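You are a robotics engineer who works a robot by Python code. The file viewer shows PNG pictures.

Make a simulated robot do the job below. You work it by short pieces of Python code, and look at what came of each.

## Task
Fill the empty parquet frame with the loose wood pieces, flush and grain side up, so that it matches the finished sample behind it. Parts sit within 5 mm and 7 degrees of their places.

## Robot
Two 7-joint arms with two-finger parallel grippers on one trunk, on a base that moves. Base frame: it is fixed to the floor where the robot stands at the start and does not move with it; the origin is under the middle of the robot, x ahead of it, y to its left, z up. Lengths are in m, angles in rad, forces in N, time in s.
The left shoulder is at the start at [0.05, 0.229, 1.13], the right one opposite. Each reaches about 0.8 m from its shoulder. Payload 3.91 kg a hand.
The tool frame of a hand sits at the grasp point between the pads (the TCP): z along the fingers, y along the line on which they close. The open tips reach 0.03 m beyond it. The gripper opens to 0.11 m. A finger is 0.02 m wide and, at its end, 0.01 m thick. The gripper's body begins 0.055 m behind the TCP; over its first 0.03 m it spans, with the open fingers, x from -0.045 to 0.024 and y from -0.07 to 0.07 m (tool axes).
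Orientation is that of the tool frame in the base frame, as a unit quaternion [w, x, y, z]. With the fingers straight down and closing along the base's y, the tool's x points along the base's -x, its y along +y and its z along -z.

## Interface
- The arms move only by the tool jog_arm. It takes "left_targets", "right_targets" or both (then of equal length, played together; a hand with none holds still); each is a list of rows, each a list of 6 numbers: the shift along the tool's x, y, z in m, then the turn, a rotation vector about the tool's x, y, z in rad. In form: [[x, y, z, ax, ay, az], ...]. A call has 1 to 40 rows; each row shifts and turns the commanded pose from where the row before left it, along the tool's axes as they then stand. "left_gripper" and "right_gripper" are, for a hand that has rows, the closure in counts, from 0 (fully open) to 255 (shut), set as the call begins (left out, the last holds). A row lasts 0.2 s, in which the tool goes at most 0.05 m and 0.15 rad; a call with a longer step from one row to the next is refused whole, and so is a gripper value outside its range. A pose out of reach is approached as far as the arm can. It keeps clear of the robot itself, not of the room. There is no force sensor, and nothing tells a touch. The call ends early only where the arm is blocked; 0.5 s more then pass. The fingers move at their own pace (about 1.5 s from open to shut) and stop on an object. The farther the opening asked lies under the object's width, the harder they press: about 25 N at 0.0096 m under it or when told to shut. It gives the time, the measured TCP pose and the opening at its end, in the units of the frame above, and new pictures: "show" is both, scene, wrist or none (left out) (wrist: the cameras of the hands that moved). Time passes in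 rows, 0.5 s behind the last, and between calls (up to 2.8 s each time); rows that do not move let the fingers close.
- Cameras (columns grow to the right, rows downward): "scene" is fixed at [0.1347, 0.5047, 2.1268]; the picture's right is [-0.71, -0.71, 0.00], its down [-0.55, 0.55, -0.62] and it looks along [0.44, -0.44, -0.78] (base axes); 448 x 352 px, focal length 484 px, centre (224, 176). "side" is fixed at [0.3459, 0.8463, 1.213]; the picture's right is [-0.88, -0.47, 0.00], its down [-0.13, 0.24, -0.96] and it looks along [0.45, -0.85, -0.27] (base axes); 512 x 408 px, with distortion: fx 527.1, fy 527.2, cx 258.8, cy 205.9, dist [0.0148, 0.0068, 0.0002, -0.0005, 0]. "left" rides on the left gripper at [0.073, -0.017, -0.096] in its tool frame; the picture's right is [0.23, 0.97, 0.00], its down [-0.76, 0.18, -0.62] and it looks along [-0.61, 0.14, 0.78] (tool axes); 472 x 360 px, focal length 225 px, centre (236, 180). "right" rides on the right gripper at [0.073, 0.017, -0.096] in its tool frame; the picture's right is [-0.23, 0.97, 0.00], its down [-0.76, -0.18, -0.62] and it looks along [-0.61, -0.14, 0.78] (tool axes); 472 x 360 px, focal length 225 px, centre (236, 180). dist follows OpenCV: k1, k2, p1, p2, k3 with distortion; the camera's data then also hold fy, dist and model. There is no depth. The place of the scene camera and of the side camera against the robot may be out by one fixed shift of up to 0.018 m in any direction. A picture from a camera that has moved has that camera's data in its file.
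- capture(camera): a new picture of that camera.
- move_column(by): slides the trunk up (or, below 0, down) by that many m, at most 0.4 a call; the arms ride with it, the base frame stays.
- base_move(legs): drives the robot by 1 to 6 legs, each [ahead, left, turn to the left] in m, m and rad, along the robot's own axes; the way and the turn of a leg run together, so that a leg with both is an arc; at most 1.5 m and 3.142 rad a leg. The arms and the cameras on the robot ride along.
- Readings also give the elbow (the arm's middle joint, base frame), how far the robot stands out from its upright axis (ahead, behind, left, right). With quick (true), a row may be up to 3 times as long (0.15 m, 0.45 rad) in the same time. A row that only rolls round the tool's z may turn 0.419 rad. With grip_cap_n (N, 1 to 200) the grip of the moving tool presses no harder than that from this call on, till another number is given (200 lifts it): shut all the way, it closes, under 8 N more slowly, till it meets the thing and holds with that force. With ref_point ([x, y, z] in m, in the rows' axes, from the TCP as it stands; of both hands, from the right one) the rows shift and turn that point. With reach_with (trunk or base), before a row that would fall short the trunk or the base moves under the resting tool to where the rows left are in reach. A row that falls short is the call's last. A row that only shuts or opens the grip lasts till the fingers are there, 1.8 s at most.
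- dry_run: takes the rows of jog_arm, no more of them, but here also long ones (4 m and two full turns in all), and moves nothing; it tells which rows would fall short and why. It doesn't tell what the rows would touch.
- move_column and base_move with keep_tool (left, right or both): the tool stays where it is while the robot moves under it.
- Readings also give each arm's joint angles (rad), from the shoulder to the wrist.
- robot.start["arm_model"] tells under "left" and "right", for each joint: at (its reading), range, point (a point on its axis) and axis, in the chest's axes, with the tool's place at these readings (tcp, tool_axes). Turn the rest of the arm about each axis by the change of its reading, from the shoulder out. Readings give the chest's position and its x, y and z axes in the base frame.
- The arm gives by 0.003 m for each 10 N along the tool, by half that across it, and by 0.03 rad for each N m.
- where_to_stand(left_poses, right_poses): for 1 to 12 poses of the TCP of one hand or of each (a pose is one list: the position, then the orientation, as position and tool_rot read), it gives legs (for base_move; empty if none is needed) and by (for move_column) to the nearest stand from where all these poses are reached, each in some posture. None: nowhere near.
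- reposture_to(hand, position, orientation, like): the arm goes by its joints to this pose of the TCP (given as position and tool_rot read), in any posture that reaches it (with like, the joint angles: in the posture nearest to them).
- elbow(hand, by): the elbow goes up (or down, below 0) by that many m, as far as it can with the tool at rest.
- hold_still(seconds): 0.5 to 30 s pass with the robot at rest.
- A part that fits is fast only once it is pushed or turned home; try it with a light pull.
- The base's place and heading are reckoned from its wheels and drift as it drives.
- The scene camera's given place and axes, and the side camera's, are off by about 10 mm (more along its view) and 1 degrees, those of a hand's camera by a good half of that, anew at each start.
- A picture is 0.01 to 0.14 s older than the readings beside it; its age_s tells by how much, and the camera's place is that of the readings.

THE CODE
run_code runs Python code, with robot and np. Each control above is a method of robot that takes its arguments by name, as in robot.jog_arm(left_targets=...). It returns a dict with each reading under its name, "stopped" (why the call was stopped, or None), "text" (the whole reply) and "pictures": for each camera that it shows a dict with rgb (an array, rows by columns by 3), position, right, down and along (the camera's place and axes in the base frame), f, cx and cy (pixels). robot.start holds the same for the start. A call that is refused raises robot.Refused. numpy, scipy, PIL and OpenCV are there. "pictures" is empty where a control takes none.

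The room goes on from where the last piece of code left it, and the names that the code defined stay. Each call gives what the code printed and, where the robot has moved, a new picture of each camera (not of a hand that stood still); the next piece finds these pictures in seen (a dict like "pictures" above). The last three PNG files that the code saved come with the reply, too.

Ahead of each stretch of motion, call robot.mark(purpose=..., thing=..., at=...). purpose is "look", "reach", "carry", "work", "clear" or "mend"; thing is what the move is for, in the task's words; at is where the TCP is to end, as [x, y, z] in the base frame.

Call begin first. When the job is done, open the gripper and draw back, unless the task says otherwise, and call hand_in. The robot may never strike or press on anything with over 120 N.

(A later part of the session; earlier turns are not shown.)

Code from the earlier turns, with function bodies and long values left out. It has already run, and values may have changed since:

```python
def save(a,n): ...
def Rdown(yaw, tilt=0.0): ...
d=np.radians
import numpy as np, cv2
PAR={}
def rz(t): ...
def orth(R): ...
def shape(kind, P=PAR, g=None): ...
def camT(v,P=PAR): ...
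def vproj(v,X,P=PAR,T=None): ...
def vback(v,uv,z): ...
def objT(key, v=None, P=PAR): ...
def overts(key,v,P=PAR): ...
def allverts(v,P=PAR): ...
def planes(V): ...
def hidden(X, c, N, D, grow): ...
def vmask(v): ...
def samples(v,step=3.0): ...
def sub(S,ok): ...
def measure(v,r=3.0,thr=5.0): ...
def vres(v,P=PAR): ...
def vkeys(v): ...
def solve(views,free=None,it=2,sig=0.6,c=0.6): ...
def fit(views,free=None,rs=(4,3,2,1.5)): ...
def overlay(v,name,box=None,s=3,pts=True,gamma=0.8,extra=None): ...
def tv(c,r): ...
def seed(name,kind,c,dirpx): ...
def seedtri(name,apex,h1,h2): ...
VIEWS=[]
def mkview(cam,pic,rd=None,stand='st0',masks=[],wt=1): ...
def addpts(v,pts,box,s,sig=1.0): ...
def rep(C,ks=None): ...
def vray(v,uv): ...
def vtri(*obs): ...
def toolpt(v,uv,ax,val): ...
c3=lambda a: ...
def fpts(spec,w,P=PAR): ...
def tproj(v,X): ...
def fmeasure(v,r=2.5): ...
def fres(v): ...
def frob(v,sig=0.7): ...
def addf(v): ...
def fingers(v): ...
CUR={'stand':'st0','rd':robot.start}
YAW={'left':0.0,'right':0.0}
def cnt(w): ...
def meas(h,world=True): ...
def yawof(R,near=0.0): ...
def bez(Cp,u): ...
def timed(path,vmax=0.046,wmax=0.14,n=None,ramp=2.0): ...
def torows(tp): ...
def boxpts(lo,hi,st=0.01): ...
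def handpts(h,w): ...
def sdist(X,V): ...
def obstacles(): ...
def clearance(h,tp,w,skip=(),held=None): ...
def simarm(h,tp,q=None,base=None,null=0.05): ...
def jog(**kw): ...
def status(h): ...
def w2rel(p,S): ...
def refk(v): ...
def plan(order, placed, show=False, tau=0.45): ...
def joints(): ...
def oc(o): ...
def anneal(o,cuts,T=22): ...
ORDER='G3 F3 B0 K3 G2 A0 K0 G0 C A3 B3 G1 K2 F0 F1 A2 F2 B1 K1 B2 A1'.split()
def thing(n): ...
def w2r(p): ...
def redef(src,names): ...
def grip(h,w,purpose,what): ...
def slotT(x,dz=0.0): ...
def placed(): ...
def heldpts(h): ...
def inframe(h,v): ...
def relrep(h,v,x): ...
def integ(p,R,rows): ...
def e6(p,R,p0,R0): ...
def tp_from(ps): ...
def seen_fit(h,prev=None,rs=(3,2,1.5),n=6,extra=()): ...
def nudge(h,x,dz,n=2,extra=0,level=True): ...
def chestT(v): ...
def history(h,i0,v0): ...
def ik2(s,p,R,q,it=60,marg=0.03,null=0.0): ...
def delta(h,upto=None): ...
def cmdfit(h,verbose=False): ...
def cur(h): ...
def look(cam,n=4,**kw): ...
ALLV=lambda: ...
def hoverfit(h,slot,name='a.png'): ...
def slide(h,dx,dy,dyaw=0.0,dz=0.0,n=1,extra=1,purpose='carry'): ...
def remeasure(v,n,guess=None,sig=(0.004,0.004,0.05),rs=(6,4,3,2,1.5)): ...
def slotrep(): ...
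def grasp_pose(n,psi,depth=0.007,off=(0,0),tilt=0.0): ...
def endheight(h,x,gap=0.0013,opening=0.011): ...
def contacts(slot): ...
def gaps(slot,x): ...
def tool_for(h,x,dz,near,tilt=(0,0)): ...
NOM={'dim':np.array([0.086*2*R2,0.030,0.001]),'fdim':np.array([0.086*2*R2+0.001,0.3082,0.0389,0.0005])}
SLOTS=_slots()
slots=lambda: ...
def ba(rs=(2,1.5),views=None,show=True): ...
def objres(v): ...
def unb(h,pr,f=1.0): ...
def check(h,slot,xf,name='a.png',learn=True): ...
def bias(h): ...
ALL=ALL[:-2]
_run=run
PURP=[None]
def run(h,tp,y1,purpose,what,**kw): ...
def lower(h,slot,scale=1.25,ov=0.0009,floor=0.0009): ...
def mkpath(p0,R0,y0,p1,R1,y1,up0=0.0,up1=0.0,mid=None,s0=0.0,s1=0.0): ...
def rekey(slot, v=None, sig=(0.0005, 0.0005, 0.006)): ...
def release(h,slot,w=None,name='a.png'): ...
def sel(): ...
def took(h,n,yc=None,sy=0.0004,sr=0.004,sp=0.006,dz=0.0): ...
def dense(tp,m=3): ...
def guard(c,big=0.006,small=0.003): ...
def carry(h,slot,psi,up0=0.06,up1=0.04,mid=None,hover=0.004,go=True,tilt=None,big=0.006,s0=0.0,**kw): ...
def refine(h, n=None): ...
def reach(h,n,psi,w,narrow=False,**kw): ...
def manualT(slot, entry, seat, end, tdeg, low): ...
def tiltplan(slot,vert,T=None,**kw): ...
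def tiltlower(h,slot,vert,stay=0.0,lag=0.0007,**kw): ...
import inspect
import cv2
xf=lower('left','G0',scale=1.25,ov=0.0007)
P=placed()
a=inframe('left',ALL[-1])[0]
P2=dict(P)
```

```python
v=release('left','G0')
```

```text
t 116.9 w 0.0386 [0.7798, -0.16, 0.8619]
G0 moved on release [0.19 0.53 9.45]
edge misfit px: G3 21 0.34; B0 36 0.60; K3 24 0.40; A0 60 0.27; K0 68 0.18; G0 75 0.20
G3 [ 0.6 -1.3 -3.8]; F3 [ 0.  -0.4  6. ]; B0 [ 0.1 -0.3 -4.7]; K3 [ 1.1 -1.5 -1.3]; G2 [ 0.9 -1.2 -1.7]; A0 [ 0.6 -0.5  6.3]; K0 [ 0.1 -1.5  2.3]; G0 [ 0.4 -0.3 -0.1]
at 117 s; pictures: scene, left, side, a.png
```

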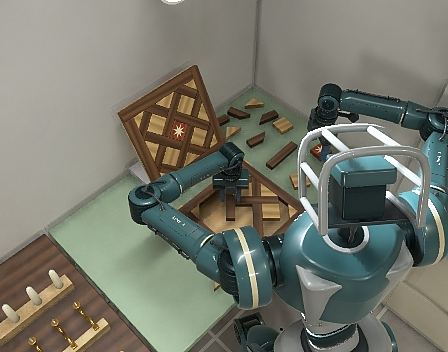

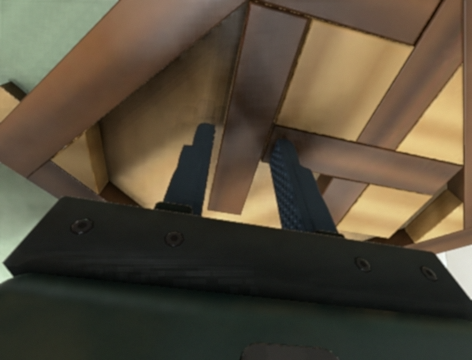

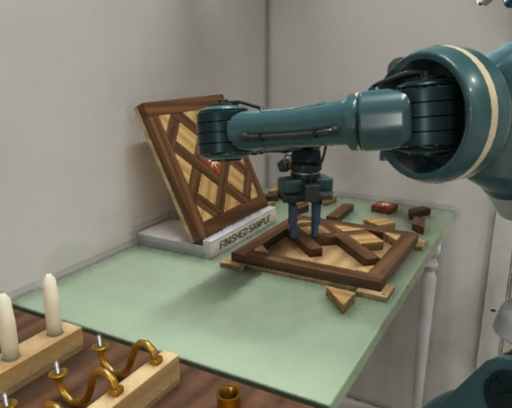

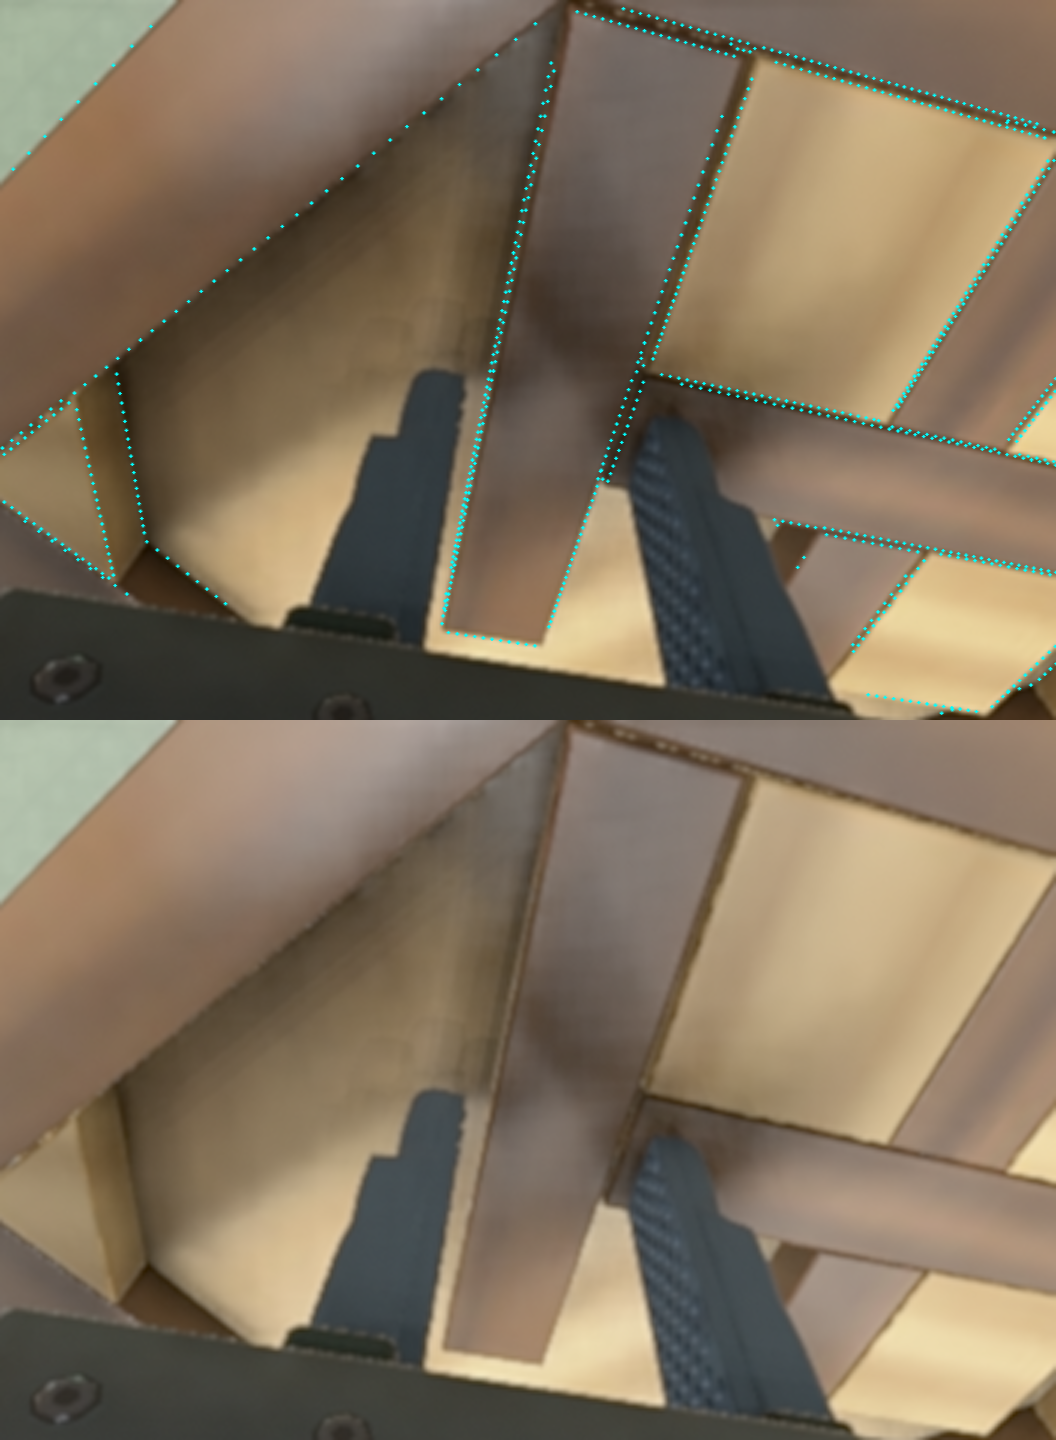

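```python
tpR=reach('right','ST',d(-6),0.075,up0=0.0,go=False); print(np.round(tpR[0],3))
o=simarm('right',tpR); print(type(o)); print(o if not isinstance(o,np.ndarray) else np.round(o,3))
print(robot.dry_run(right_targets=torows(tpR))['text'])
pL=np.array([0.845,0.115,0.99]); 
pathL=mkpath(*cur('left'),YAW['left'],pL,Rdown(d(110)),d(110),0.08,0.0); tpL=timed(pathL,ramp=2.5); print(np.round(tpL[0],3)); td=dense(tpL); print(clearance('left',(td[0][3:],td[1][3:]),0.0386))
print(robot.dry_run(left_targets=torows(tpL))['text'])
```

```text
yaw [58.     -6.7248] {'ST': (0.0098, 26)}
[[ 0.656 -0.429  0.99 ]
 [ 0.657 -0.432  0.988]
 [ 0.661 -0.44   0.981]
 [ 0.666 -0.452  0.97 ]
 [ 0.671 -0.466  0.959]
 [ 0.677 -0.479  0.947]
 [ 0.682 -0.492  0.935]
 [ 0.688 -0.505  0.923]
 [ 0.694 -0.518  0.909]
 [ 0.699 -0.531  0.895]
 [ 0.704 -0.543  0.875]
 [ 0.706 -0.547  0.852]
 [ 0.706 -0.548  0.844]]
<class 'numpy.ndarray'>
[[ 1.735  0.652 -1.648  1.682  1.704 -1.579 -0.526  0.     0.381 -0.551  1.175]
 [ 1.735  0.652 -1.657  1.673  1.704 -1.572 -0.51   0.     0.381 -0.551  1.175]
 [ 1.726  0.653 -1.668  1.648  1.695 -1.559 -0.462  0.     0.382 -0.552  1.172]
 [ 1.707  0.653 -1.68   1.605  1.679 -1.541 -0.386  0.     0.382 -0.552  1.167]
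 [ 1.684  0.65  -1.688  1.556  1.663 -1.524 -0.306  0.     0.384 -0.552  1.161]
 [ 1.658  0.644 -1.691  1.503  1.646 -1.508 -0.227  0.     0.386 -0.552  1.154]
 [ 1.63   0.636 -1.69   1.446  1.629 -1.493 -0.15   0.     0.388 -0.551  1.147]
 [ 1.6    0.624 -1.686  1.384  1.613 -1.479 -0.073  0.     0.392 -0.549  1.139]
 [ 1.567  0.61  -1.679  1.317  1.596 -1.464  0.001  0.     0.396 -0.547  1.131]
 [ 1.532  0.591 -1.669  1.242  1.579 -1.447  0.072  0.     0.401 -0.544  1.122]
 [ 1.487  0.566 -1.658  1.16   1.559 -1.422  0.133  0.     0.407 -0.54   1.11 ]
 [ 1.439  0.548 -1.647  1.113  1.533 -1.392  0.147  0.     0.41  -0.536  1.096]
 [ 1.416  0.544 -1.631  1.102  1.515 -1.386  0.143  0.     0.411 -0.535  1.09 ]]
every row is in reach
[[ 0.781 -0.159  0.862]
 [ 0.781 -0.159  0.871]
 [ 0.781 -0.156  0.898]
 [ 0.788 -0.128  0.929]
 [ 0.797 -0.088  0.946]
 [ 0.807 -0.045  0.958]
 [ 0.817 -0.003  0.968]
 [ 0.827  0.04   0.976]
 [ 0.837  0.081  0.984]
 [ 0.843  0.107  0.989]
 [ 0.845  0.115  0.99 ]]
{'L1': (0.0129, 0), 'L3': (0.013, 0), 'Q1': (0.013, 0)}
every row is in reach
at 117 s; pictures: scene, side
```

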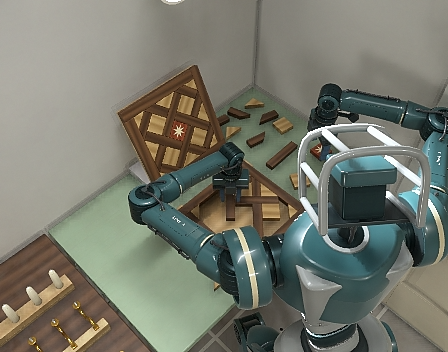

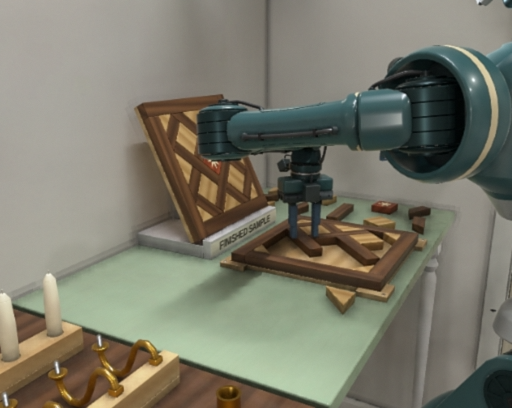

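```python
v=look('right',6); fit([v],free=lambda q:q==v['id'],rs=(4,2.5,1.5)); ALL.append(v); print(PAR[v['id']]); objres(v); r=vres(v); o=v['S']['o']
for i,k in enumerate(v['objs']):
    m=o==8+i
    if m.sum()>3: print(k,m.sum(),np.round(np.median(np.abs(r[m])),2))
overlay(v,'a.png',(0,0,472,300),3); cmdfit('right',3); print(cur('right')[0],meas('right')[0])
```

```text
[ 0.0001  0.0001 -0.0008  0.0005  0.0005  0.0006]
edge misfit px: G3 5 0.14
L2@f51 10 0.43
L3@f71m137 18 0.3
L4@t 92 0.18
Q1@f71m139 16 0.12
Q3@t 66 0.11
Q4@t 68 0.17
ST@t 103 0.11
T1@f54m104 35 0.09
T3@t 15 0.1
T4@t 48 0.25
S1@f64m126 27 0.26
S2@f71m138 8 0.43
S3@t 39 0.04
S4@t 74 0.1
S5@t 44 0.11
S6@t 72 0.29
S7@t 21 0.13
S8@t 26 0.09
[[0. 0. 0. 0. 0. 0.]]
[ 0.6561 -0.4293  0.9898] [ 0.6553 -0.4291  0.9911]
at 117 s; pictures: a.png
```

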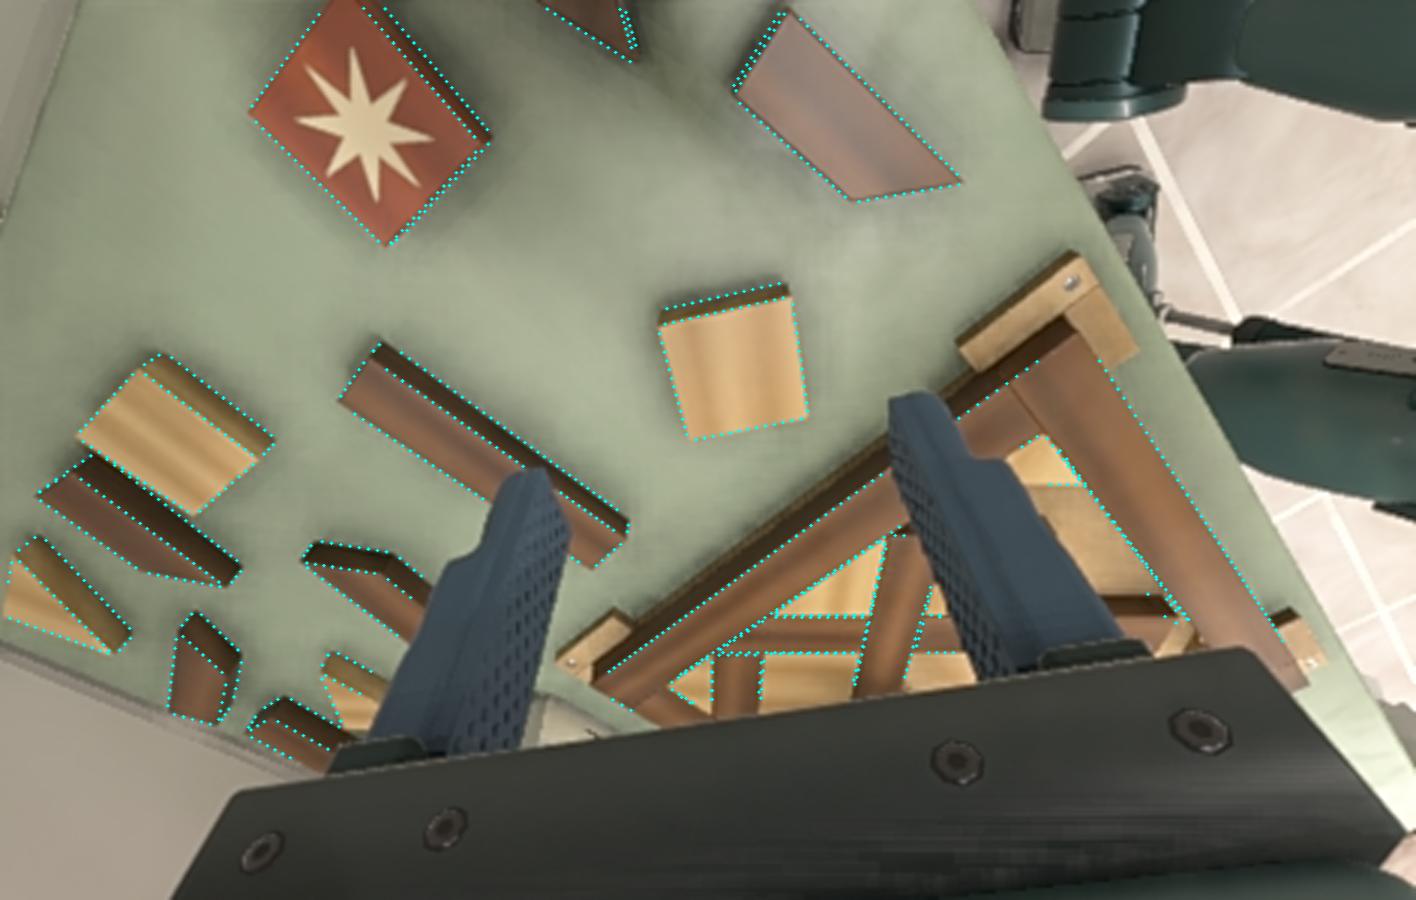

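```python
ALSO=[]
def run(h,tp,y1,purpose,what,**kw):
    if ALSO:
        h2,tp2,y2=ALSO[0]; rows=torows(tp2); n=len(tp[0])-1+kw.get('extra',0)
        if len(rows)>n: kw['extra']=kw.get('extra',0)+len(rows)-n; n=len(rows)
        kw[h2+'_targets']=rows+[[0]*6]*(n-len(rows))
    r=_run(h,tp,y1,PURP[0] or purpose,what,**kw)
    if ALSO and r is not None: YAW[h2]=y2; ALSO.clear(); print(h2,r[h2+'_position'],r[h2+'_elbow'])
    return r
ALSO.append(('left',tpL,d(110)))
v=reach('right','ST',d(-6),None,up0=0.0); print(ALSO, CUR['rd']['right_width'])
if v is not None:
    save(overlay(v,None,(120,0,352,200),5,pts=False,gamma=0.8),'a.png')
```

```text
yaw [58.     -6.7248] {'ST': (0.0099, 26)}
12 rows; err [ 1.  -1.1 -0.5] [ 5.9 -2.3  1.2] w 0.0751 q [1.464, 0.536, -1.721, 1.089, 1.588, -1.347, 0.133] el [0.4131, -0.5337, 1.1015] cz 1.1318
left [0.8464, 0.113, 0.99] [0.6862, 0.3619, 1.1361]
off grasp (tool axes) [-0.8 -0.1  0.7] [-7.   0.6 -2.5] res 0.42
[] 0.0751
at 120 s; pictures: scene, right, left, side, b.png, a.png
```

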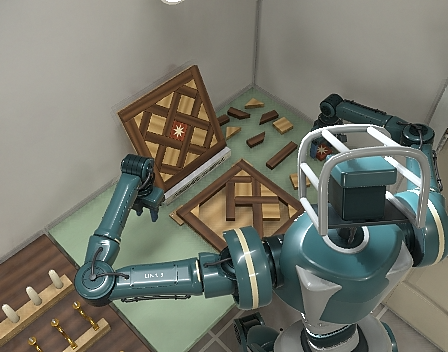

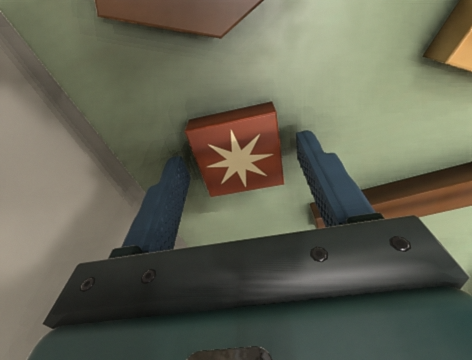

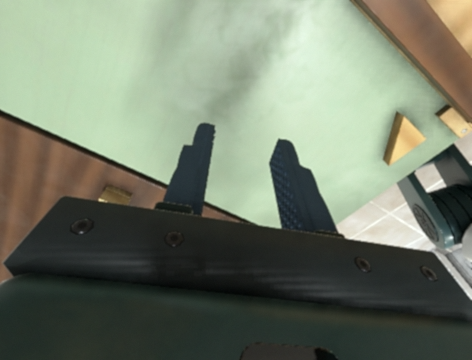

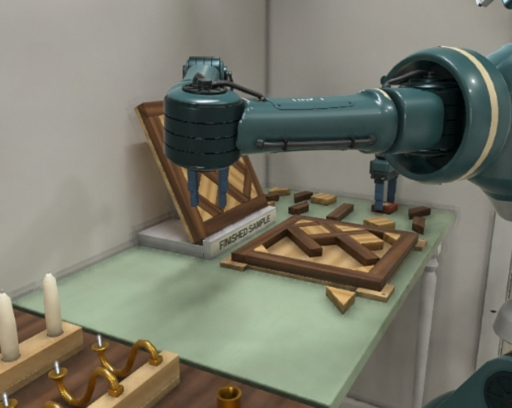

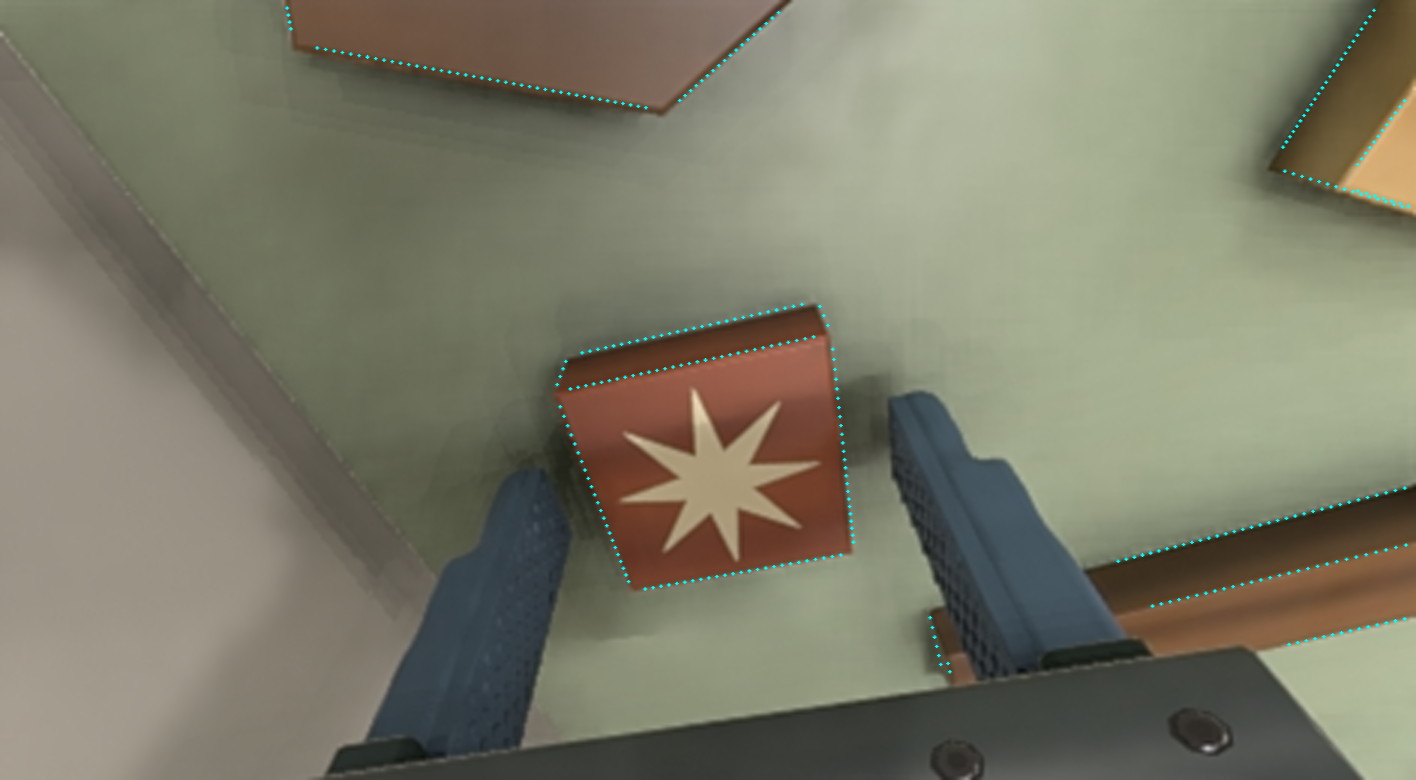

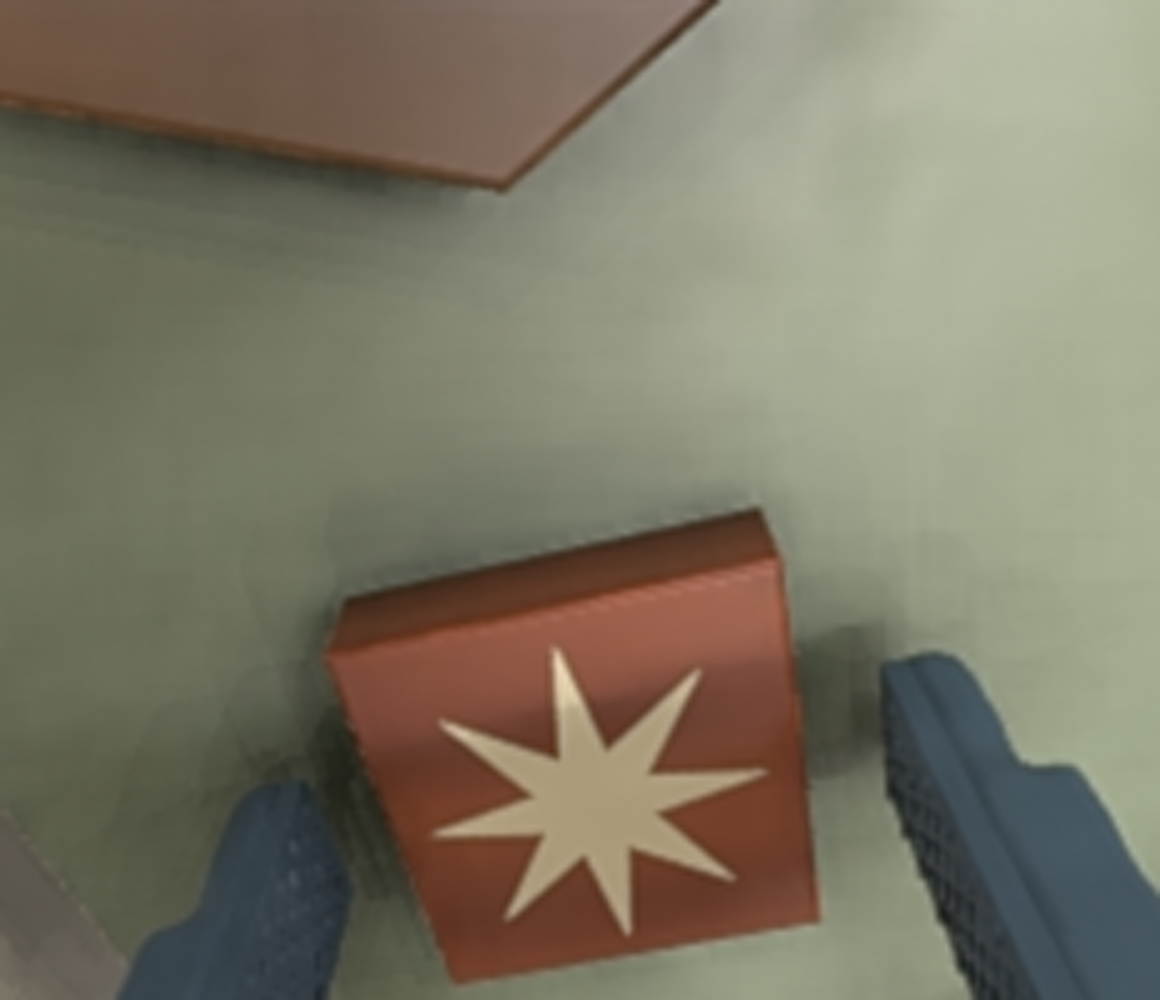

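```python
def avgim(cam,n):
    return np.mean([robot.capture(camera=cam)['pictures'][cam]['rgb'].astype(np.float32) for _ in range(n)],0)
sc=avgim('scene',24)
c=sc[110:152,158:200]
big=cv2.resize(c,None,fx=20,fy=20,interpolation=cv2.INTER_CUBIC)
r=np.clip((big[...,0]-90)/(170-90),0,1)*255
save(np.hstack([np.clip(big,0,255),np.dstack([r]*3)]).astype(np.uint8),'a.png')
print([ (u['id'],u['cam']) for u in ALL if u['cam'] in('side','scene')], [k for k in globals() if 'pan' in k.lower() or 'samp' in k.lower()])
```

```text
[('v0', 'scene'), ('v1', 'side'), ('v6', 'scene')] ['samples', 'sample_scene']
at 120 s; pictures: a.png
```

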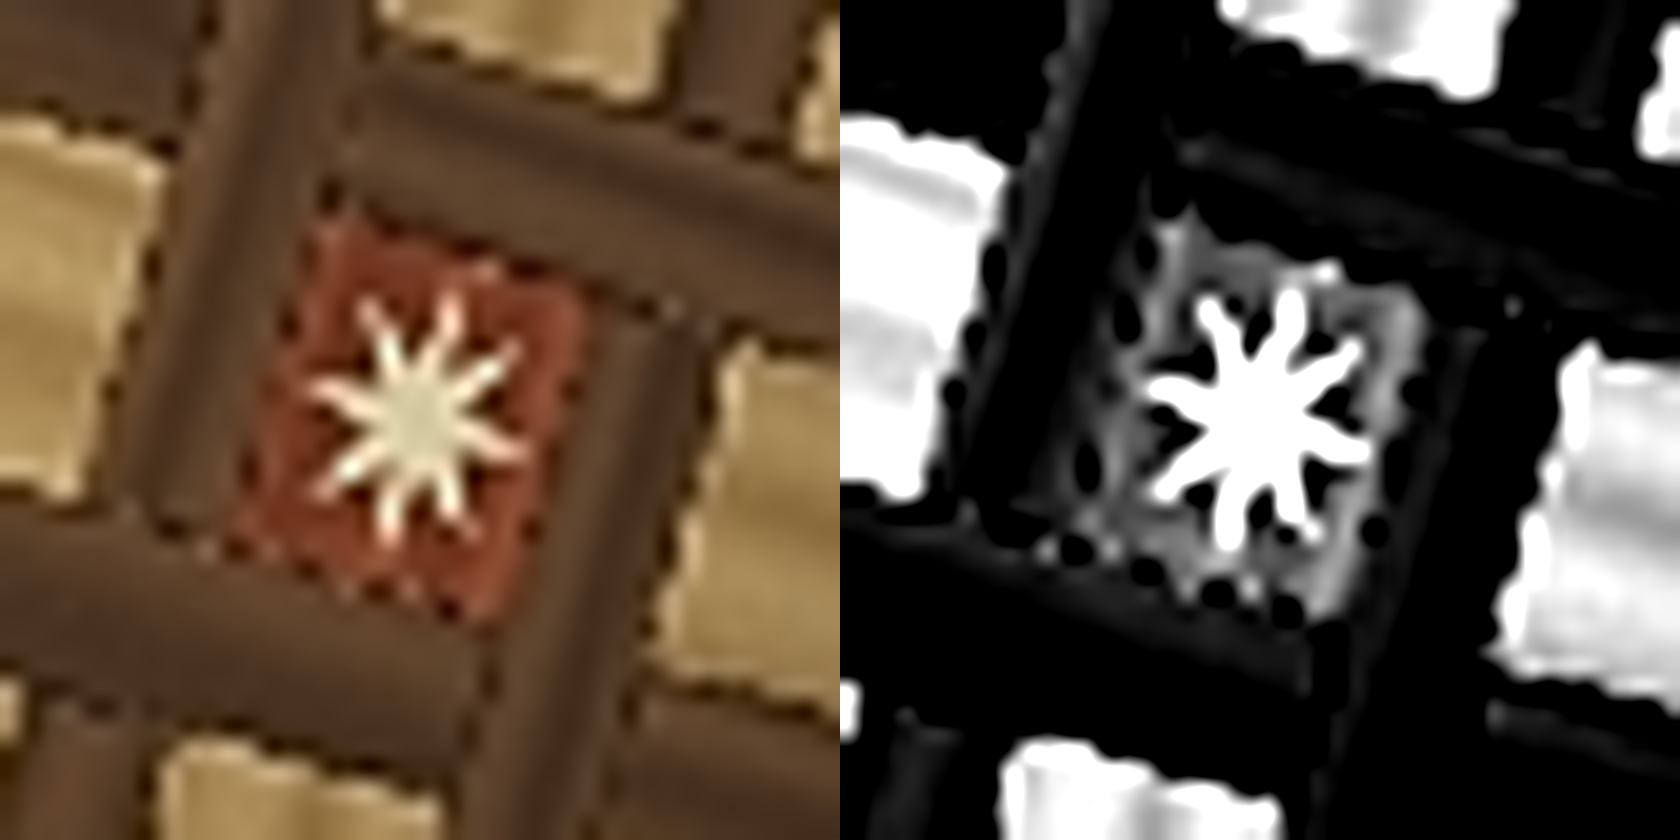

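```python
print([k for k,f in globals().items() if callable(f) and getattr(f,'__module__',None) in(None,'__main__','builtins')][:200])
Pc=np.array([1.02,-0.159,0.98])
vs=VIEWS.values() if isinstance(VIEWS,dict) else VIEWS
for u in vs:
    if u['cam'] in('left','right'):
        X=u['Rc'].T@(Pc-u['pc']) if False else None
print(ALL[-1]['Rc'],ALL[-1]['pc'],ALL[-1]['R'],ALL[-1]['p'])
```

```text
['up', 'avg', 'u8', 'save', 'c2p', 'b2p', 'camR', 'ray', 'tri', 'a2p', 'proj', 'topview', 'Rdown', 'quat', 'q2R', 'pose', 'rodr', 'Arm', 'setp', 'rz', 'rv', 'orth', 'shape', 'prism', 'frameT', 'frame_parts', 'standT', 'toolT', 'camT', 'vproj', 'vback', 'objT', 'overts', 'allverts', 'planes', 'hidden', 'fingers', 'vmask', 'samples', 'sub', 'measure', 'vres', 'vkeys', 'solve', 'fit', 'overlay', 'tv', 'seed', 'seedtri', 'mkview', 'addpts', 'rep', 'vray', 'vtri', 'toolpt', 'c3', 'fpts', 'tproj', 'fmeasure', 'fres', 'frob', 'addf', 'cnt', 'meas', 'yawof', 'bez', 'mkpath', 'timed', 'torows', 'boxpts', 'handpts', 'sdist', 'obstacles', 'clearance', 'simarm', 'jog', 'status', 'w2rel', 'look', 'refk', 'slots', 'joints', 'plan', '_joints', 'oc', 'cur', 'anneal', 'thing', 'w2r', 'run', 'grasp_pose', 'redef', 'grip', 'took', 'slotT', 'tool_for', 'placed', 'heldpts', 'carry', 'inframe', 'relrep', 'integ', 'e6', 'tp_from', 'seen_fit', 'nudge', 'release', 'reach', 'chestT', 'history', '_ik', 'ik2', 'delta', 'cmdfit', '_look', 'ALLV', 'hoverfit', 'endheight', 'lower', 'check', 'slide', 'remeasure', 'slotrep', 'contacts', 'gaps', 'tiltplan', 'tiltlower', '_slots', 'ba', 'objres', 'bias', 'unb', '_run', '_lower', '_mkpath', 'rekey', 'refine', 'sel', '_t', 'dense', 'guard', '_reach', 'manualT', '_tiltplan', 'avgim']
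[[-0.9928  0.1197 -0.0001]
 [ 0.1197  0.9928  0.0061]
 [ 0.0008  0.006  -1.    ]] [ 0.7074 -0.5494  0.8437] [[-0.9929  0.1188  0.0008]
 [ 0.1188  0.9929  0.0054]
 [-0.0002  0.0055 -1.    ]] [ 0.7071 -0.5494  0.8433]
at 120 s; pictures: none, as the robot has not moved
```

```python
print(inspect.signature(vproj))
vs=list(VIEWS.values()) if isinstance(VIEWS,dict) else VIEWS
cand=[]
for u in vs:
    try:
        uv=vproj(u,Pc[None]); uv=uv[0] if isinstance(uv,tuple) else uv; uv=np.array(uv).ravel()[:2]
        H,W=u['rgb'].shape[:2]
        if 0<uv[0]<W and 0<uv[1]<H:
            x,y=uv.astype(int); c=u['rgb'][max(0,y-40):y+40,max(0,x-40):x+40].astype(float); red=((c[...,0]>1.8*c[...,1])&(c[...,0]>90)).sum()
            print(u['id'],u['cam'],np.round(uv),red); cand.append((red,u,uv))
    except Exception as e: print(u['id'],e)
```

```text
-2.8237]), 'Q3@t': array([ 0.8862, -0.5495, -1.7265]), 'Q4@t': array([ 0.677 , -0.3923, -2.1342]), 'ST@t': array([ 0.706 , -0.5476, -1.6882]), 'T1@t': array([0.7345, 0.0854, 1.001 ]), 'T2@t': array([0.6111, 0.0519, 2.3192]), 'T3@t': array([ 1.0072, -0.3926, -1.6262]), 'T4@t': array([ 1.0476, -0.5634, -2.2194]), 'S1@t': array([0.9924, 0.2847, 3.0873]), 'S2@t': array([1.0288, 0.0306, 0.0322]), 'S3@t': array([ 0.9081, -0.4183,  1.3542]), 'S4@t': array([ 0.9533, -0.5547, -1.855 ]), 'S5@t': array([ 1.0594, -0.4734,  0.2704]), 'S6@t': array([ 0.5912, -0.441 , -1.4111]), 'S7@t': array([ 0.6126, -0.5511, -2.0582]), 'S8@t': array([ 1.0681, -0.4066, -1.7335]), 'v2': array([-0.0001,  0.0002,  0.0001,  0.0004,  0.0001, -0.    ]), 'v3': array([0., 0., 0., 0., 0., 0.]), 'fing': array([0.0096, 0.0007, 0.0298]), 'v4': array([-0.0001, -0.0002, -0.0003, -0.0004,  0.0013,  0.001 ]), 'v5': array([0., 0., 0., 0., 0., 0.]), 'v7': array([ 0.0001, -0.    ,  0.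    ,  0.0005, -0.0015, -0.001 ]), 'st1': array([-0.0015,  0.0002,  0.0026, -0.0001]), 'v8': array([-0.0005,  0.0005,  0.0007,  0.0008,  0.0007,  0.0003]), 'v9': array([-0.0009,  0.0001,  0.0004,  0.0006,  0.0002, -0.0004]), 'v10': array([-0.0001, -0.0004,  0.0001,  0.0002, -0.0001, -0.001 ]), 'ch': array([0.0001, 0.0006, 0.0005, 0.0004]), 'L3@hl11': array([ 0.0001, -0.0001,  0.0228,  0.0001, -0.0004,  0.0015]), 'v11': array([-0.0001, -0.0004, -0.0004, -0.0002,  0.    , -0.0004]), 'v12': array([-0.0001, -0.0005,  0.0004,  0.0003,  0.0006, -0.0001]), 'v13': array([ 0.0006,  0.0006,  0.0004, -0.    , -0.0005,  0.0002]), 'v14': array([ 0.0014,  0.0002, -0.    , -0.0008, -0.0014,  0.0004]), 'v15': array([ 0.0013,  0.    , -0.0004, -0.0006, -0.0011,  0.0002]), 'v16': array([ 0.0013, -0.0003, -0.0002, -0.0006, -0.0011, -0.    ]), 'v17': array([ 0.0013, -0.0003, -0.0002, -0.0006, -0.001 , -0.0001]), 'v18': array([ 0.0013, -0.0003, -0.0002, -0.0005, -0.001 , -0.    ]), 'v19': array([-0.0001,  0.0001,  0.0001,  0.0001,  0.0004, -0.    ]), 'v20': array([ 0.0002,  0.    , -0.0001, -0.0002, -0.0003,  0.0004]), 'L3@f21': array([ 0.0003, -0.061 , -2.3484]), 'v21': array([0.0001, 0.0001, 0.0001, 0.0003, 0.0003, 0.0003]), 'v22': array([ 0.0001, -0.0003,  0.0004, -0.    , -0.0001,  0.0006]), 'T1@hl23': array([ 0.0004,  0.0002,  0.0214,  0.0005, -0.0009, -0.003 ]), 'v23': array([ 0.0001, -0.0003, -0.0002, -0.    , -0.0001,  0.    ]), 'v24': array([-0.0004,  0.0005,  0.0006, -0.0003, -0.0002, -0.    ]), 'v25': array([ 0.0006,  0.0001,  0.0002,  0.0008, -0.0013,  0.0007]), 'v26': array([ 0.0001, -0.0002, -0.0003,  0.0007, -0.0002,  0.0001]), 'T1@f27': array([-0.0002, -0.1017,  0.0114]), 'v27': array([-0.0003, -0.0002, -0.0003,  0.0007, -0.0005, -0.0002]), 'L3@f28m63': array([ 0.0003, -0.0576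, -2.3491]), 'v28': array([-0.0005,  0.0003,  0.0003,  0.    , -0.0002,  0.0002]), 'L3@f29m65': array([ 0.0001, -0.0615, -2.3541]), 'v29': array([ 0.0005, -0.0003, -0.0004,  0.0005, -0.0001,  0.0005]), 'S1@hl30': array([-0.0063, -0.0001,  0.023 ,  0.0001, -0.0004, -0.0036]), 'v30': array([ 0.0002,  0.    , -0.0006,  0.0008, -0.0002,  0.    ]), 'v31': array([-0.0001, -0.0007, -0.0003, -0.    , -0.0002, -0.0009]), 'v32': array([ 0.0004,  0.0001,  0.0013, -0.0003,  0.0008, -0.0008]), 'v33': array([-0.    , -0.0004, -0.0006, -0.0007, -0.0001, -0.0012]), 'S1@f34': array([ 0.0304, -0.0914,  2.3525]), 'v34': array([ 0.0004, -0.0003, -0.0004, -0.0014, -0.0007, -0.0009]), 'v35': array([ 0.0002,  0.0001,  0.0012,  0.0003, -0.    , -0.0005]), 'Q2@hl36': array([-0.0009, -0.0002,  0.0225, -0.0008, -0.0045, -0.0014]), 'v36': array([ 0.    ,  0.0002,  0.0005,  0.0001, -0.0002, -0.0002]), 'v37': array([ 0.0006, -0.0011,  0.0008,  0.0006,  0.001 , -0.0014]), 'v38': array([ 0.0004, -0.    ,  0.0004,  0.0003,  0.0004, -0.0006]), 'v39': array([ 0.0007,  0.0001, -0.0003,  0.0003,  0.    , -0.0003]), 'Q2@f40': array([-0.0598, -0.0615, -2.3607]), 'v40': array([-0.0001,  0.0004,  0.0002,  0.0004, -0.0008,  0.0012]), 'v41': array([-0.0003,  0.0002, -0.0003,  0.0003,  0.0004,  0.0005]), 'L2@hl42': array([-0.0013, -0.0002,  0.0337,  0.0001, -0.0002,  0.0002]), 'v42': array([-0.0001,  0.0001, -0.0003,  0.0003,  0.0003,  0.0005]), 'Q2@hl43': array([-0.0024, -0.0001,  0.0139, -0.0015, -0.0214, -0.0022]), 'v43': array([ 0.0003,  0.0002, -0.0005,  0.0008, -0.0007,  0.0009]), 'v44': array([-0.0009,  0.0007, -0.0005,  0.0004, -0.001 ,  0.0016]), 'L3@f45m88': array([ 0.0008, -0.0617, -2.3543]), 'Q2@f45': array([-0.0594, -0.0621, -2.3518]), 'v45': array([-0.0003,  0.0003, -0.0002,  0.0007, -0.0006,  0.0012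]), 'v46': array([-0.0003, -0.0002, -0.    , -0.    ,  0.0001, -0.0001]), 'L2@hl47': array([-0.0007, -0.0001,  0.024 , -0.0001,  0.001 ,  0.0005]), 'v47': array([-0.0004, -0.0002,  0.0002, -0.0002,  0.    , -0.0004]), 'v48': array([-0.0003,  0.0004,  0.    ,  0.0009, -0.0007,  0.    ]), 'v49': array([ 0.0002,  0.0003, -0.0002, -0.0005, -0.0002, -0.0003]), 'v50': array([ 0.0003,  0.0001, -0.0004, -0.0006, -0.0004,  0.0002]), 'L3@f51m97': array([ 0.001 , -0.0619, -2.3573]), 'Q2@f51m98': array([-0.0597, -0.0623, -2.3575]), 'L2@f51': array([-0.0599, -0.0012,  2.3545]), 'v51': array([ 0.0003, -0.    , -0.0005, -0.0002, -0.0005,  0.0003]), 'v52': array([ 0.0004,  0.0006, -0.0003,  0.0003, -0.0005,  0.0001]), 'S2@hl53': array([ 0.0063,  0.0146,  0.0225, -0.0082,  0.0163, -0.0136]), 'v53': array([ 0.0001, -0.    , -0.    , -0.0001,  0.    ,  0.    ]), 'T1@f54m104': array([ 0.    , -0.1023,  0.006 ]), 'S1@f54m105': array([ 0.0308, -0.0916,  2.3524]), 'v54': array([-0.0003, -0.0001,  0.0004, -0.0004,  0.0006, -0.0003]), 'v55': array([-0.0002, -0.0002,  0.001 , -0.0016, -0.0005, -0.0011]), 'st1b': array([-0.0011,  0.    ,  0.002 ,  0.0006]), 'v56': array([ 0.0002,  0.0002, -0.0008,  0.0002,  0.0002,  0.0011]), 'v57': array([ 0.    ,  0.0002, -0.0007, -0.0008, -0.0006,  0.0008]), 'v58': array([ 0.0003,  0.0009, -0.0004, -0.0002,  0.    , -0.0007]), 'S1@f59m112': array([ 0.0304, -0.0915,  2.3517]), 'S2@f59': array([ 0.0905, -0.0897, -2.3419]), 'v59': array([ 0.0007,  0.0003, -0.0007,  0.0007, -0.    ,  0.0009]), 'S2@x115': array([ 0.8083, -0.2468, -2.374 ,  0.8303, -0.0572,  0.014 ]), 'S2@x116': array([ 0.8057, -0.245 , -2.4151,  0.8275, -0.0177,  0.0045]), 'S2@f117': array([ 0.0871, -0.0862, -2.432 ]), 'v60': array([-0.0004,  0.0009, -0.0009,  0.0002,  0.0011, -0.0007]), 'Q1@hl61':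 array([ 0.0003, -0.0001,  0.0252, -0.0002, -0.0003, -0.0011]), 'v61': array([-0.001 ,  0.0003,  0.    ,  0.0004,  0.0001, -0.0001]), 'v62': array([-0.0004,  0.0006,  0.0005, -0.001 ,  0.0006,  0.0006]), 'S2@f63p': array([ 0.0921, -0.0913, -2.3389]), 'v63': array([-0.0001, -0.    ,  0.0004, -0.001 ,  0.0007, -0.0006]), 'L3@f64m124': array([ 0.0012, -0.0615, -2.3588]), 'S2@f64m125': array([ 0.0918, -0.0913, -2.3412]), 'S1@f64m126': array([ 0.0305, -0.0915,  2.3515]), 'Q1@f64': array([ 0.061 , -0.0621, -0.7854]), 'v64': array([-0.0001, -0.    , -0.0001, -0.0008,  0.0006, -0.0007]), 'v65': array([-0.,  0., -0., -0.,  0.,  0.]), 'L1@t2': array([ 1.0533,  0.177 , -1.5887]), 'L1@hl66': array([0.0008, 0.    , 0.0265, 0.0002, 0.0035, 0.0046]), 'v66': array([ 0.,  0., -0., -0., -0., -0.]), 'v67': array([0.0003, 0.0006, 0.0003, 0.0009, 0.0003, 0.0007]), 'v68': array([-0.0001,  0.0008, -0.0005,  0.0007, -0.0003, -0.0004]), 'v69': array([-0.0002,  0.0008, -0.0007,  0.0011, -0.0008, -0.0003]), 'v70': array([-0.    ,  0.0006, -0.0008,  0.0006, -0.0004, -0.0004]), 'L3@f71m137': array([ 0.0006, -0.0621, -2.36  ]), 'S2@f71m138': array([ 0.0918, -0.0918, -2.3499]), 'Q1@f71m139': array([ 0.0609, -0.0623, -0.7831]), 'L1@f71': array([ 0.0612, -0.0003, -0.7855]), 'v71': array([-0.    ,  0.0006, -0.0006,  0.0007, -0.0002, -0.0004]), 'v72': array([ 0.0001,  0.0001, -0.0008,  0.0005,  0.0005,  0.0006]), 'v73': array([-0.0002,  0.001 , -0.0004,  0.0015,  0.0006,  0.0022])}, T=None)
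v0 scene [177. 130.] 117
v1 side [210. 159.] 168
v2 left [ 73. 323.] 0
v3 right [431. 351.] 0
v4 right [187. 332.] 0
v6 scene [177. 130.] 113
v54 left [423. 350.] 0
at 120 s; pictures: none, as the robot has not moved
```

```python
sd=ALL[[u['id'] for u in ALL].index('v1')]['rgb'].astype(np.float32)
c=sd[138:182,190:234]; big=cv2.resize(c,None,fx=20,fy=20,interpolation=cv2.INTER_CUBIC)
print(sd.shape,sd.dtype,c[20:30,12:18,0])
r=np.clip((big[...,0]-90)/(150-90),0,1)*255
save(np.hstack([np.clip(big,0,255),np.dstack([r]*3)]).astype(np.uint8),'a.png')
```

```text
(408, 512, 3) float32 [[111.8 116.8 132.1 130.  124.4 119. ]
 [108.8 110.7 129.5 129.4 124.7 123.3]
 [104.4 107.9 129.6 128.5 124.2 139.6]
 [ 96.1 109.2 125.7 126.7 124.9 139. ]
 [101.  105.7 116.4 123.5 125.  127.9]
 [106.7 106.7 104.3 111.7 121.4 127.8]
 [103.7 107.2 105.2 102.4 109.2 121.8]
 [ 99.5 103.7 106.2 105.9 104.3 106.5]
 [ 94.1  99.2 102.9 106.9 107.  102.7]
 [ 88.3  92.5  97.8 103.4 106.2 106.1]]
at 120 s; pictures: a.png
```

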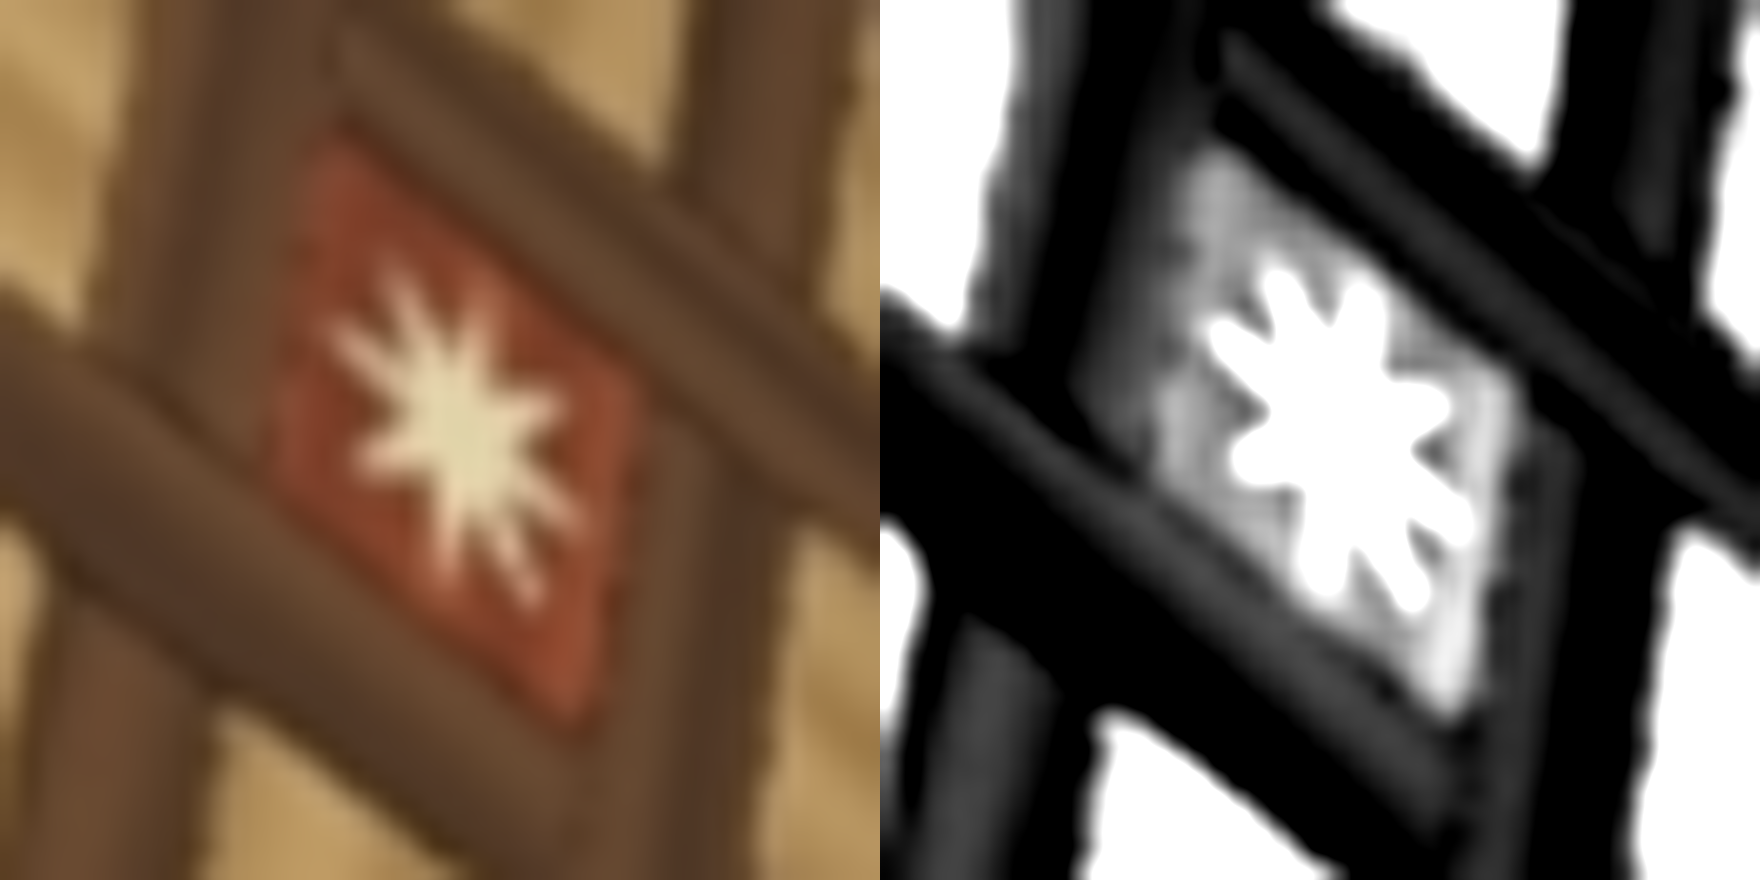

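```python
grip('right',0.046,'reach',thing('ST')); v=took('right','ST'); objres(v); overlay(v,'b.png',(0,0,472,260),3)
print(shape('sq',NOM)@rz(SLOTS['C'][1][2])[:2,:2].T*1000)
print(gaps('C',SLOTS['C'][1]))
for vert in range(4): 
    try: tiltplan('C',vert)
    except Exception as e: print(vert,e)
```

```text
t 120.5 w 0.0543 [0.7071, -0.5495, 0.8431]
in hand [ 0.0002  0.0001  0.0255  0.0005 -0.0013 -0.0009] from [0.0008 0.     0.0249] +- [0.0001 0.0001 0.0003 0.0036 0.0038 0.0028]
edge misfit px: 
[[ 38.8909  -0.    ]
 [  0.      38.8909]
 [-38.8909   0.    ]
 [ -0.     -38.8909]]
{'G0': [1.1, 1.1], 'G2': [1.2, 1.3], 'G3': [2.4, 2.6]}
C tilt deg [-1.9 -1.9] corner heights [-1.6 -1.6  1.   1. ] entry [-0.8 -1. ] seat [ 2.9 -1. ] end [ 0.2 -0.3 -1.2]
  gaps entry {'G0': [2.4, 2.3], 'G2': [0.0, 0.0], 'G3': [2.3, 2.4]}
  gaps seat {'G0': [-0.2, -0.3], 'G2': [2.6, 2.6], 'G3': [-0.3, -0.2]}
  gaps end {'G0': [1.1, 1.1], 'G2': [1.3, 1.3], 'G3': [2.1, 2.2]}
C tilt deg [-0.  -3.8] corner heights [ 1.  -1.6  1.   3.6] entry [ 0.8 -2.6] seat [0.8 1.1] end [ 0.2 -0.3 -1.2]
  gaps entry {'G0': [2.4, 2.3], 'G2': [0.0, 0.0], 'G3': [0.1, 0.2]}
  gaps seat {'G0': [-0.2, -0.3], 'G2': [2.6, 2.6], 'G3': [2.7, 2.8]}
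  gaps end {'G0': [1.1, 1.1], 'G2': [1.3, 1.3], 'G3': [2.1, 2.2]}
C tilt deg [ 3.8 -0. ] corner heights [ 3.6  1.  -1.6  1. ] entry [ 2.4 -0.9] seat [-1.3 -0.9] end [ 0.2 -0.3 -1.2]
  gaps entry {'G0': [0.1, 0.0], 'G2': [2.3, 2.3], 'G3': [0.1, 0.2]}
  gaps seat {'G0': [2.7, 2.6], 'G2': [-0.3, -0.3], 'G3': [2.7, 2.8]}
  gaps end {'G0': [1.1, 1.1], 'G2': [1.3, 1.3], 'G3': [2.1, 2.2]}
C tilt deg [1.9 1.9] corner heights [ 1.   1.  -1.6 -1.6] entry [0.8 0.6] seat [ 0.8 -3.1] end [ 0.2 -0.3 -1.2]
  gaps entry {'G0': [0.1, 0.0], 'G2': [2.3, 2.3], 'G3': [2.3, 2.4]}
  gaps seat {'G0': [2.7, 2.6], 'G2': [-0.3, -0.3], 'G3': [-0.3, -0.2]}
  gaps end {'G0': [1.1, 1.1], 'G2': [1.3, 1.3], 'G3': [2.1, 2.2]}
at 121 s; pictures: scene, right, side, b.png
```

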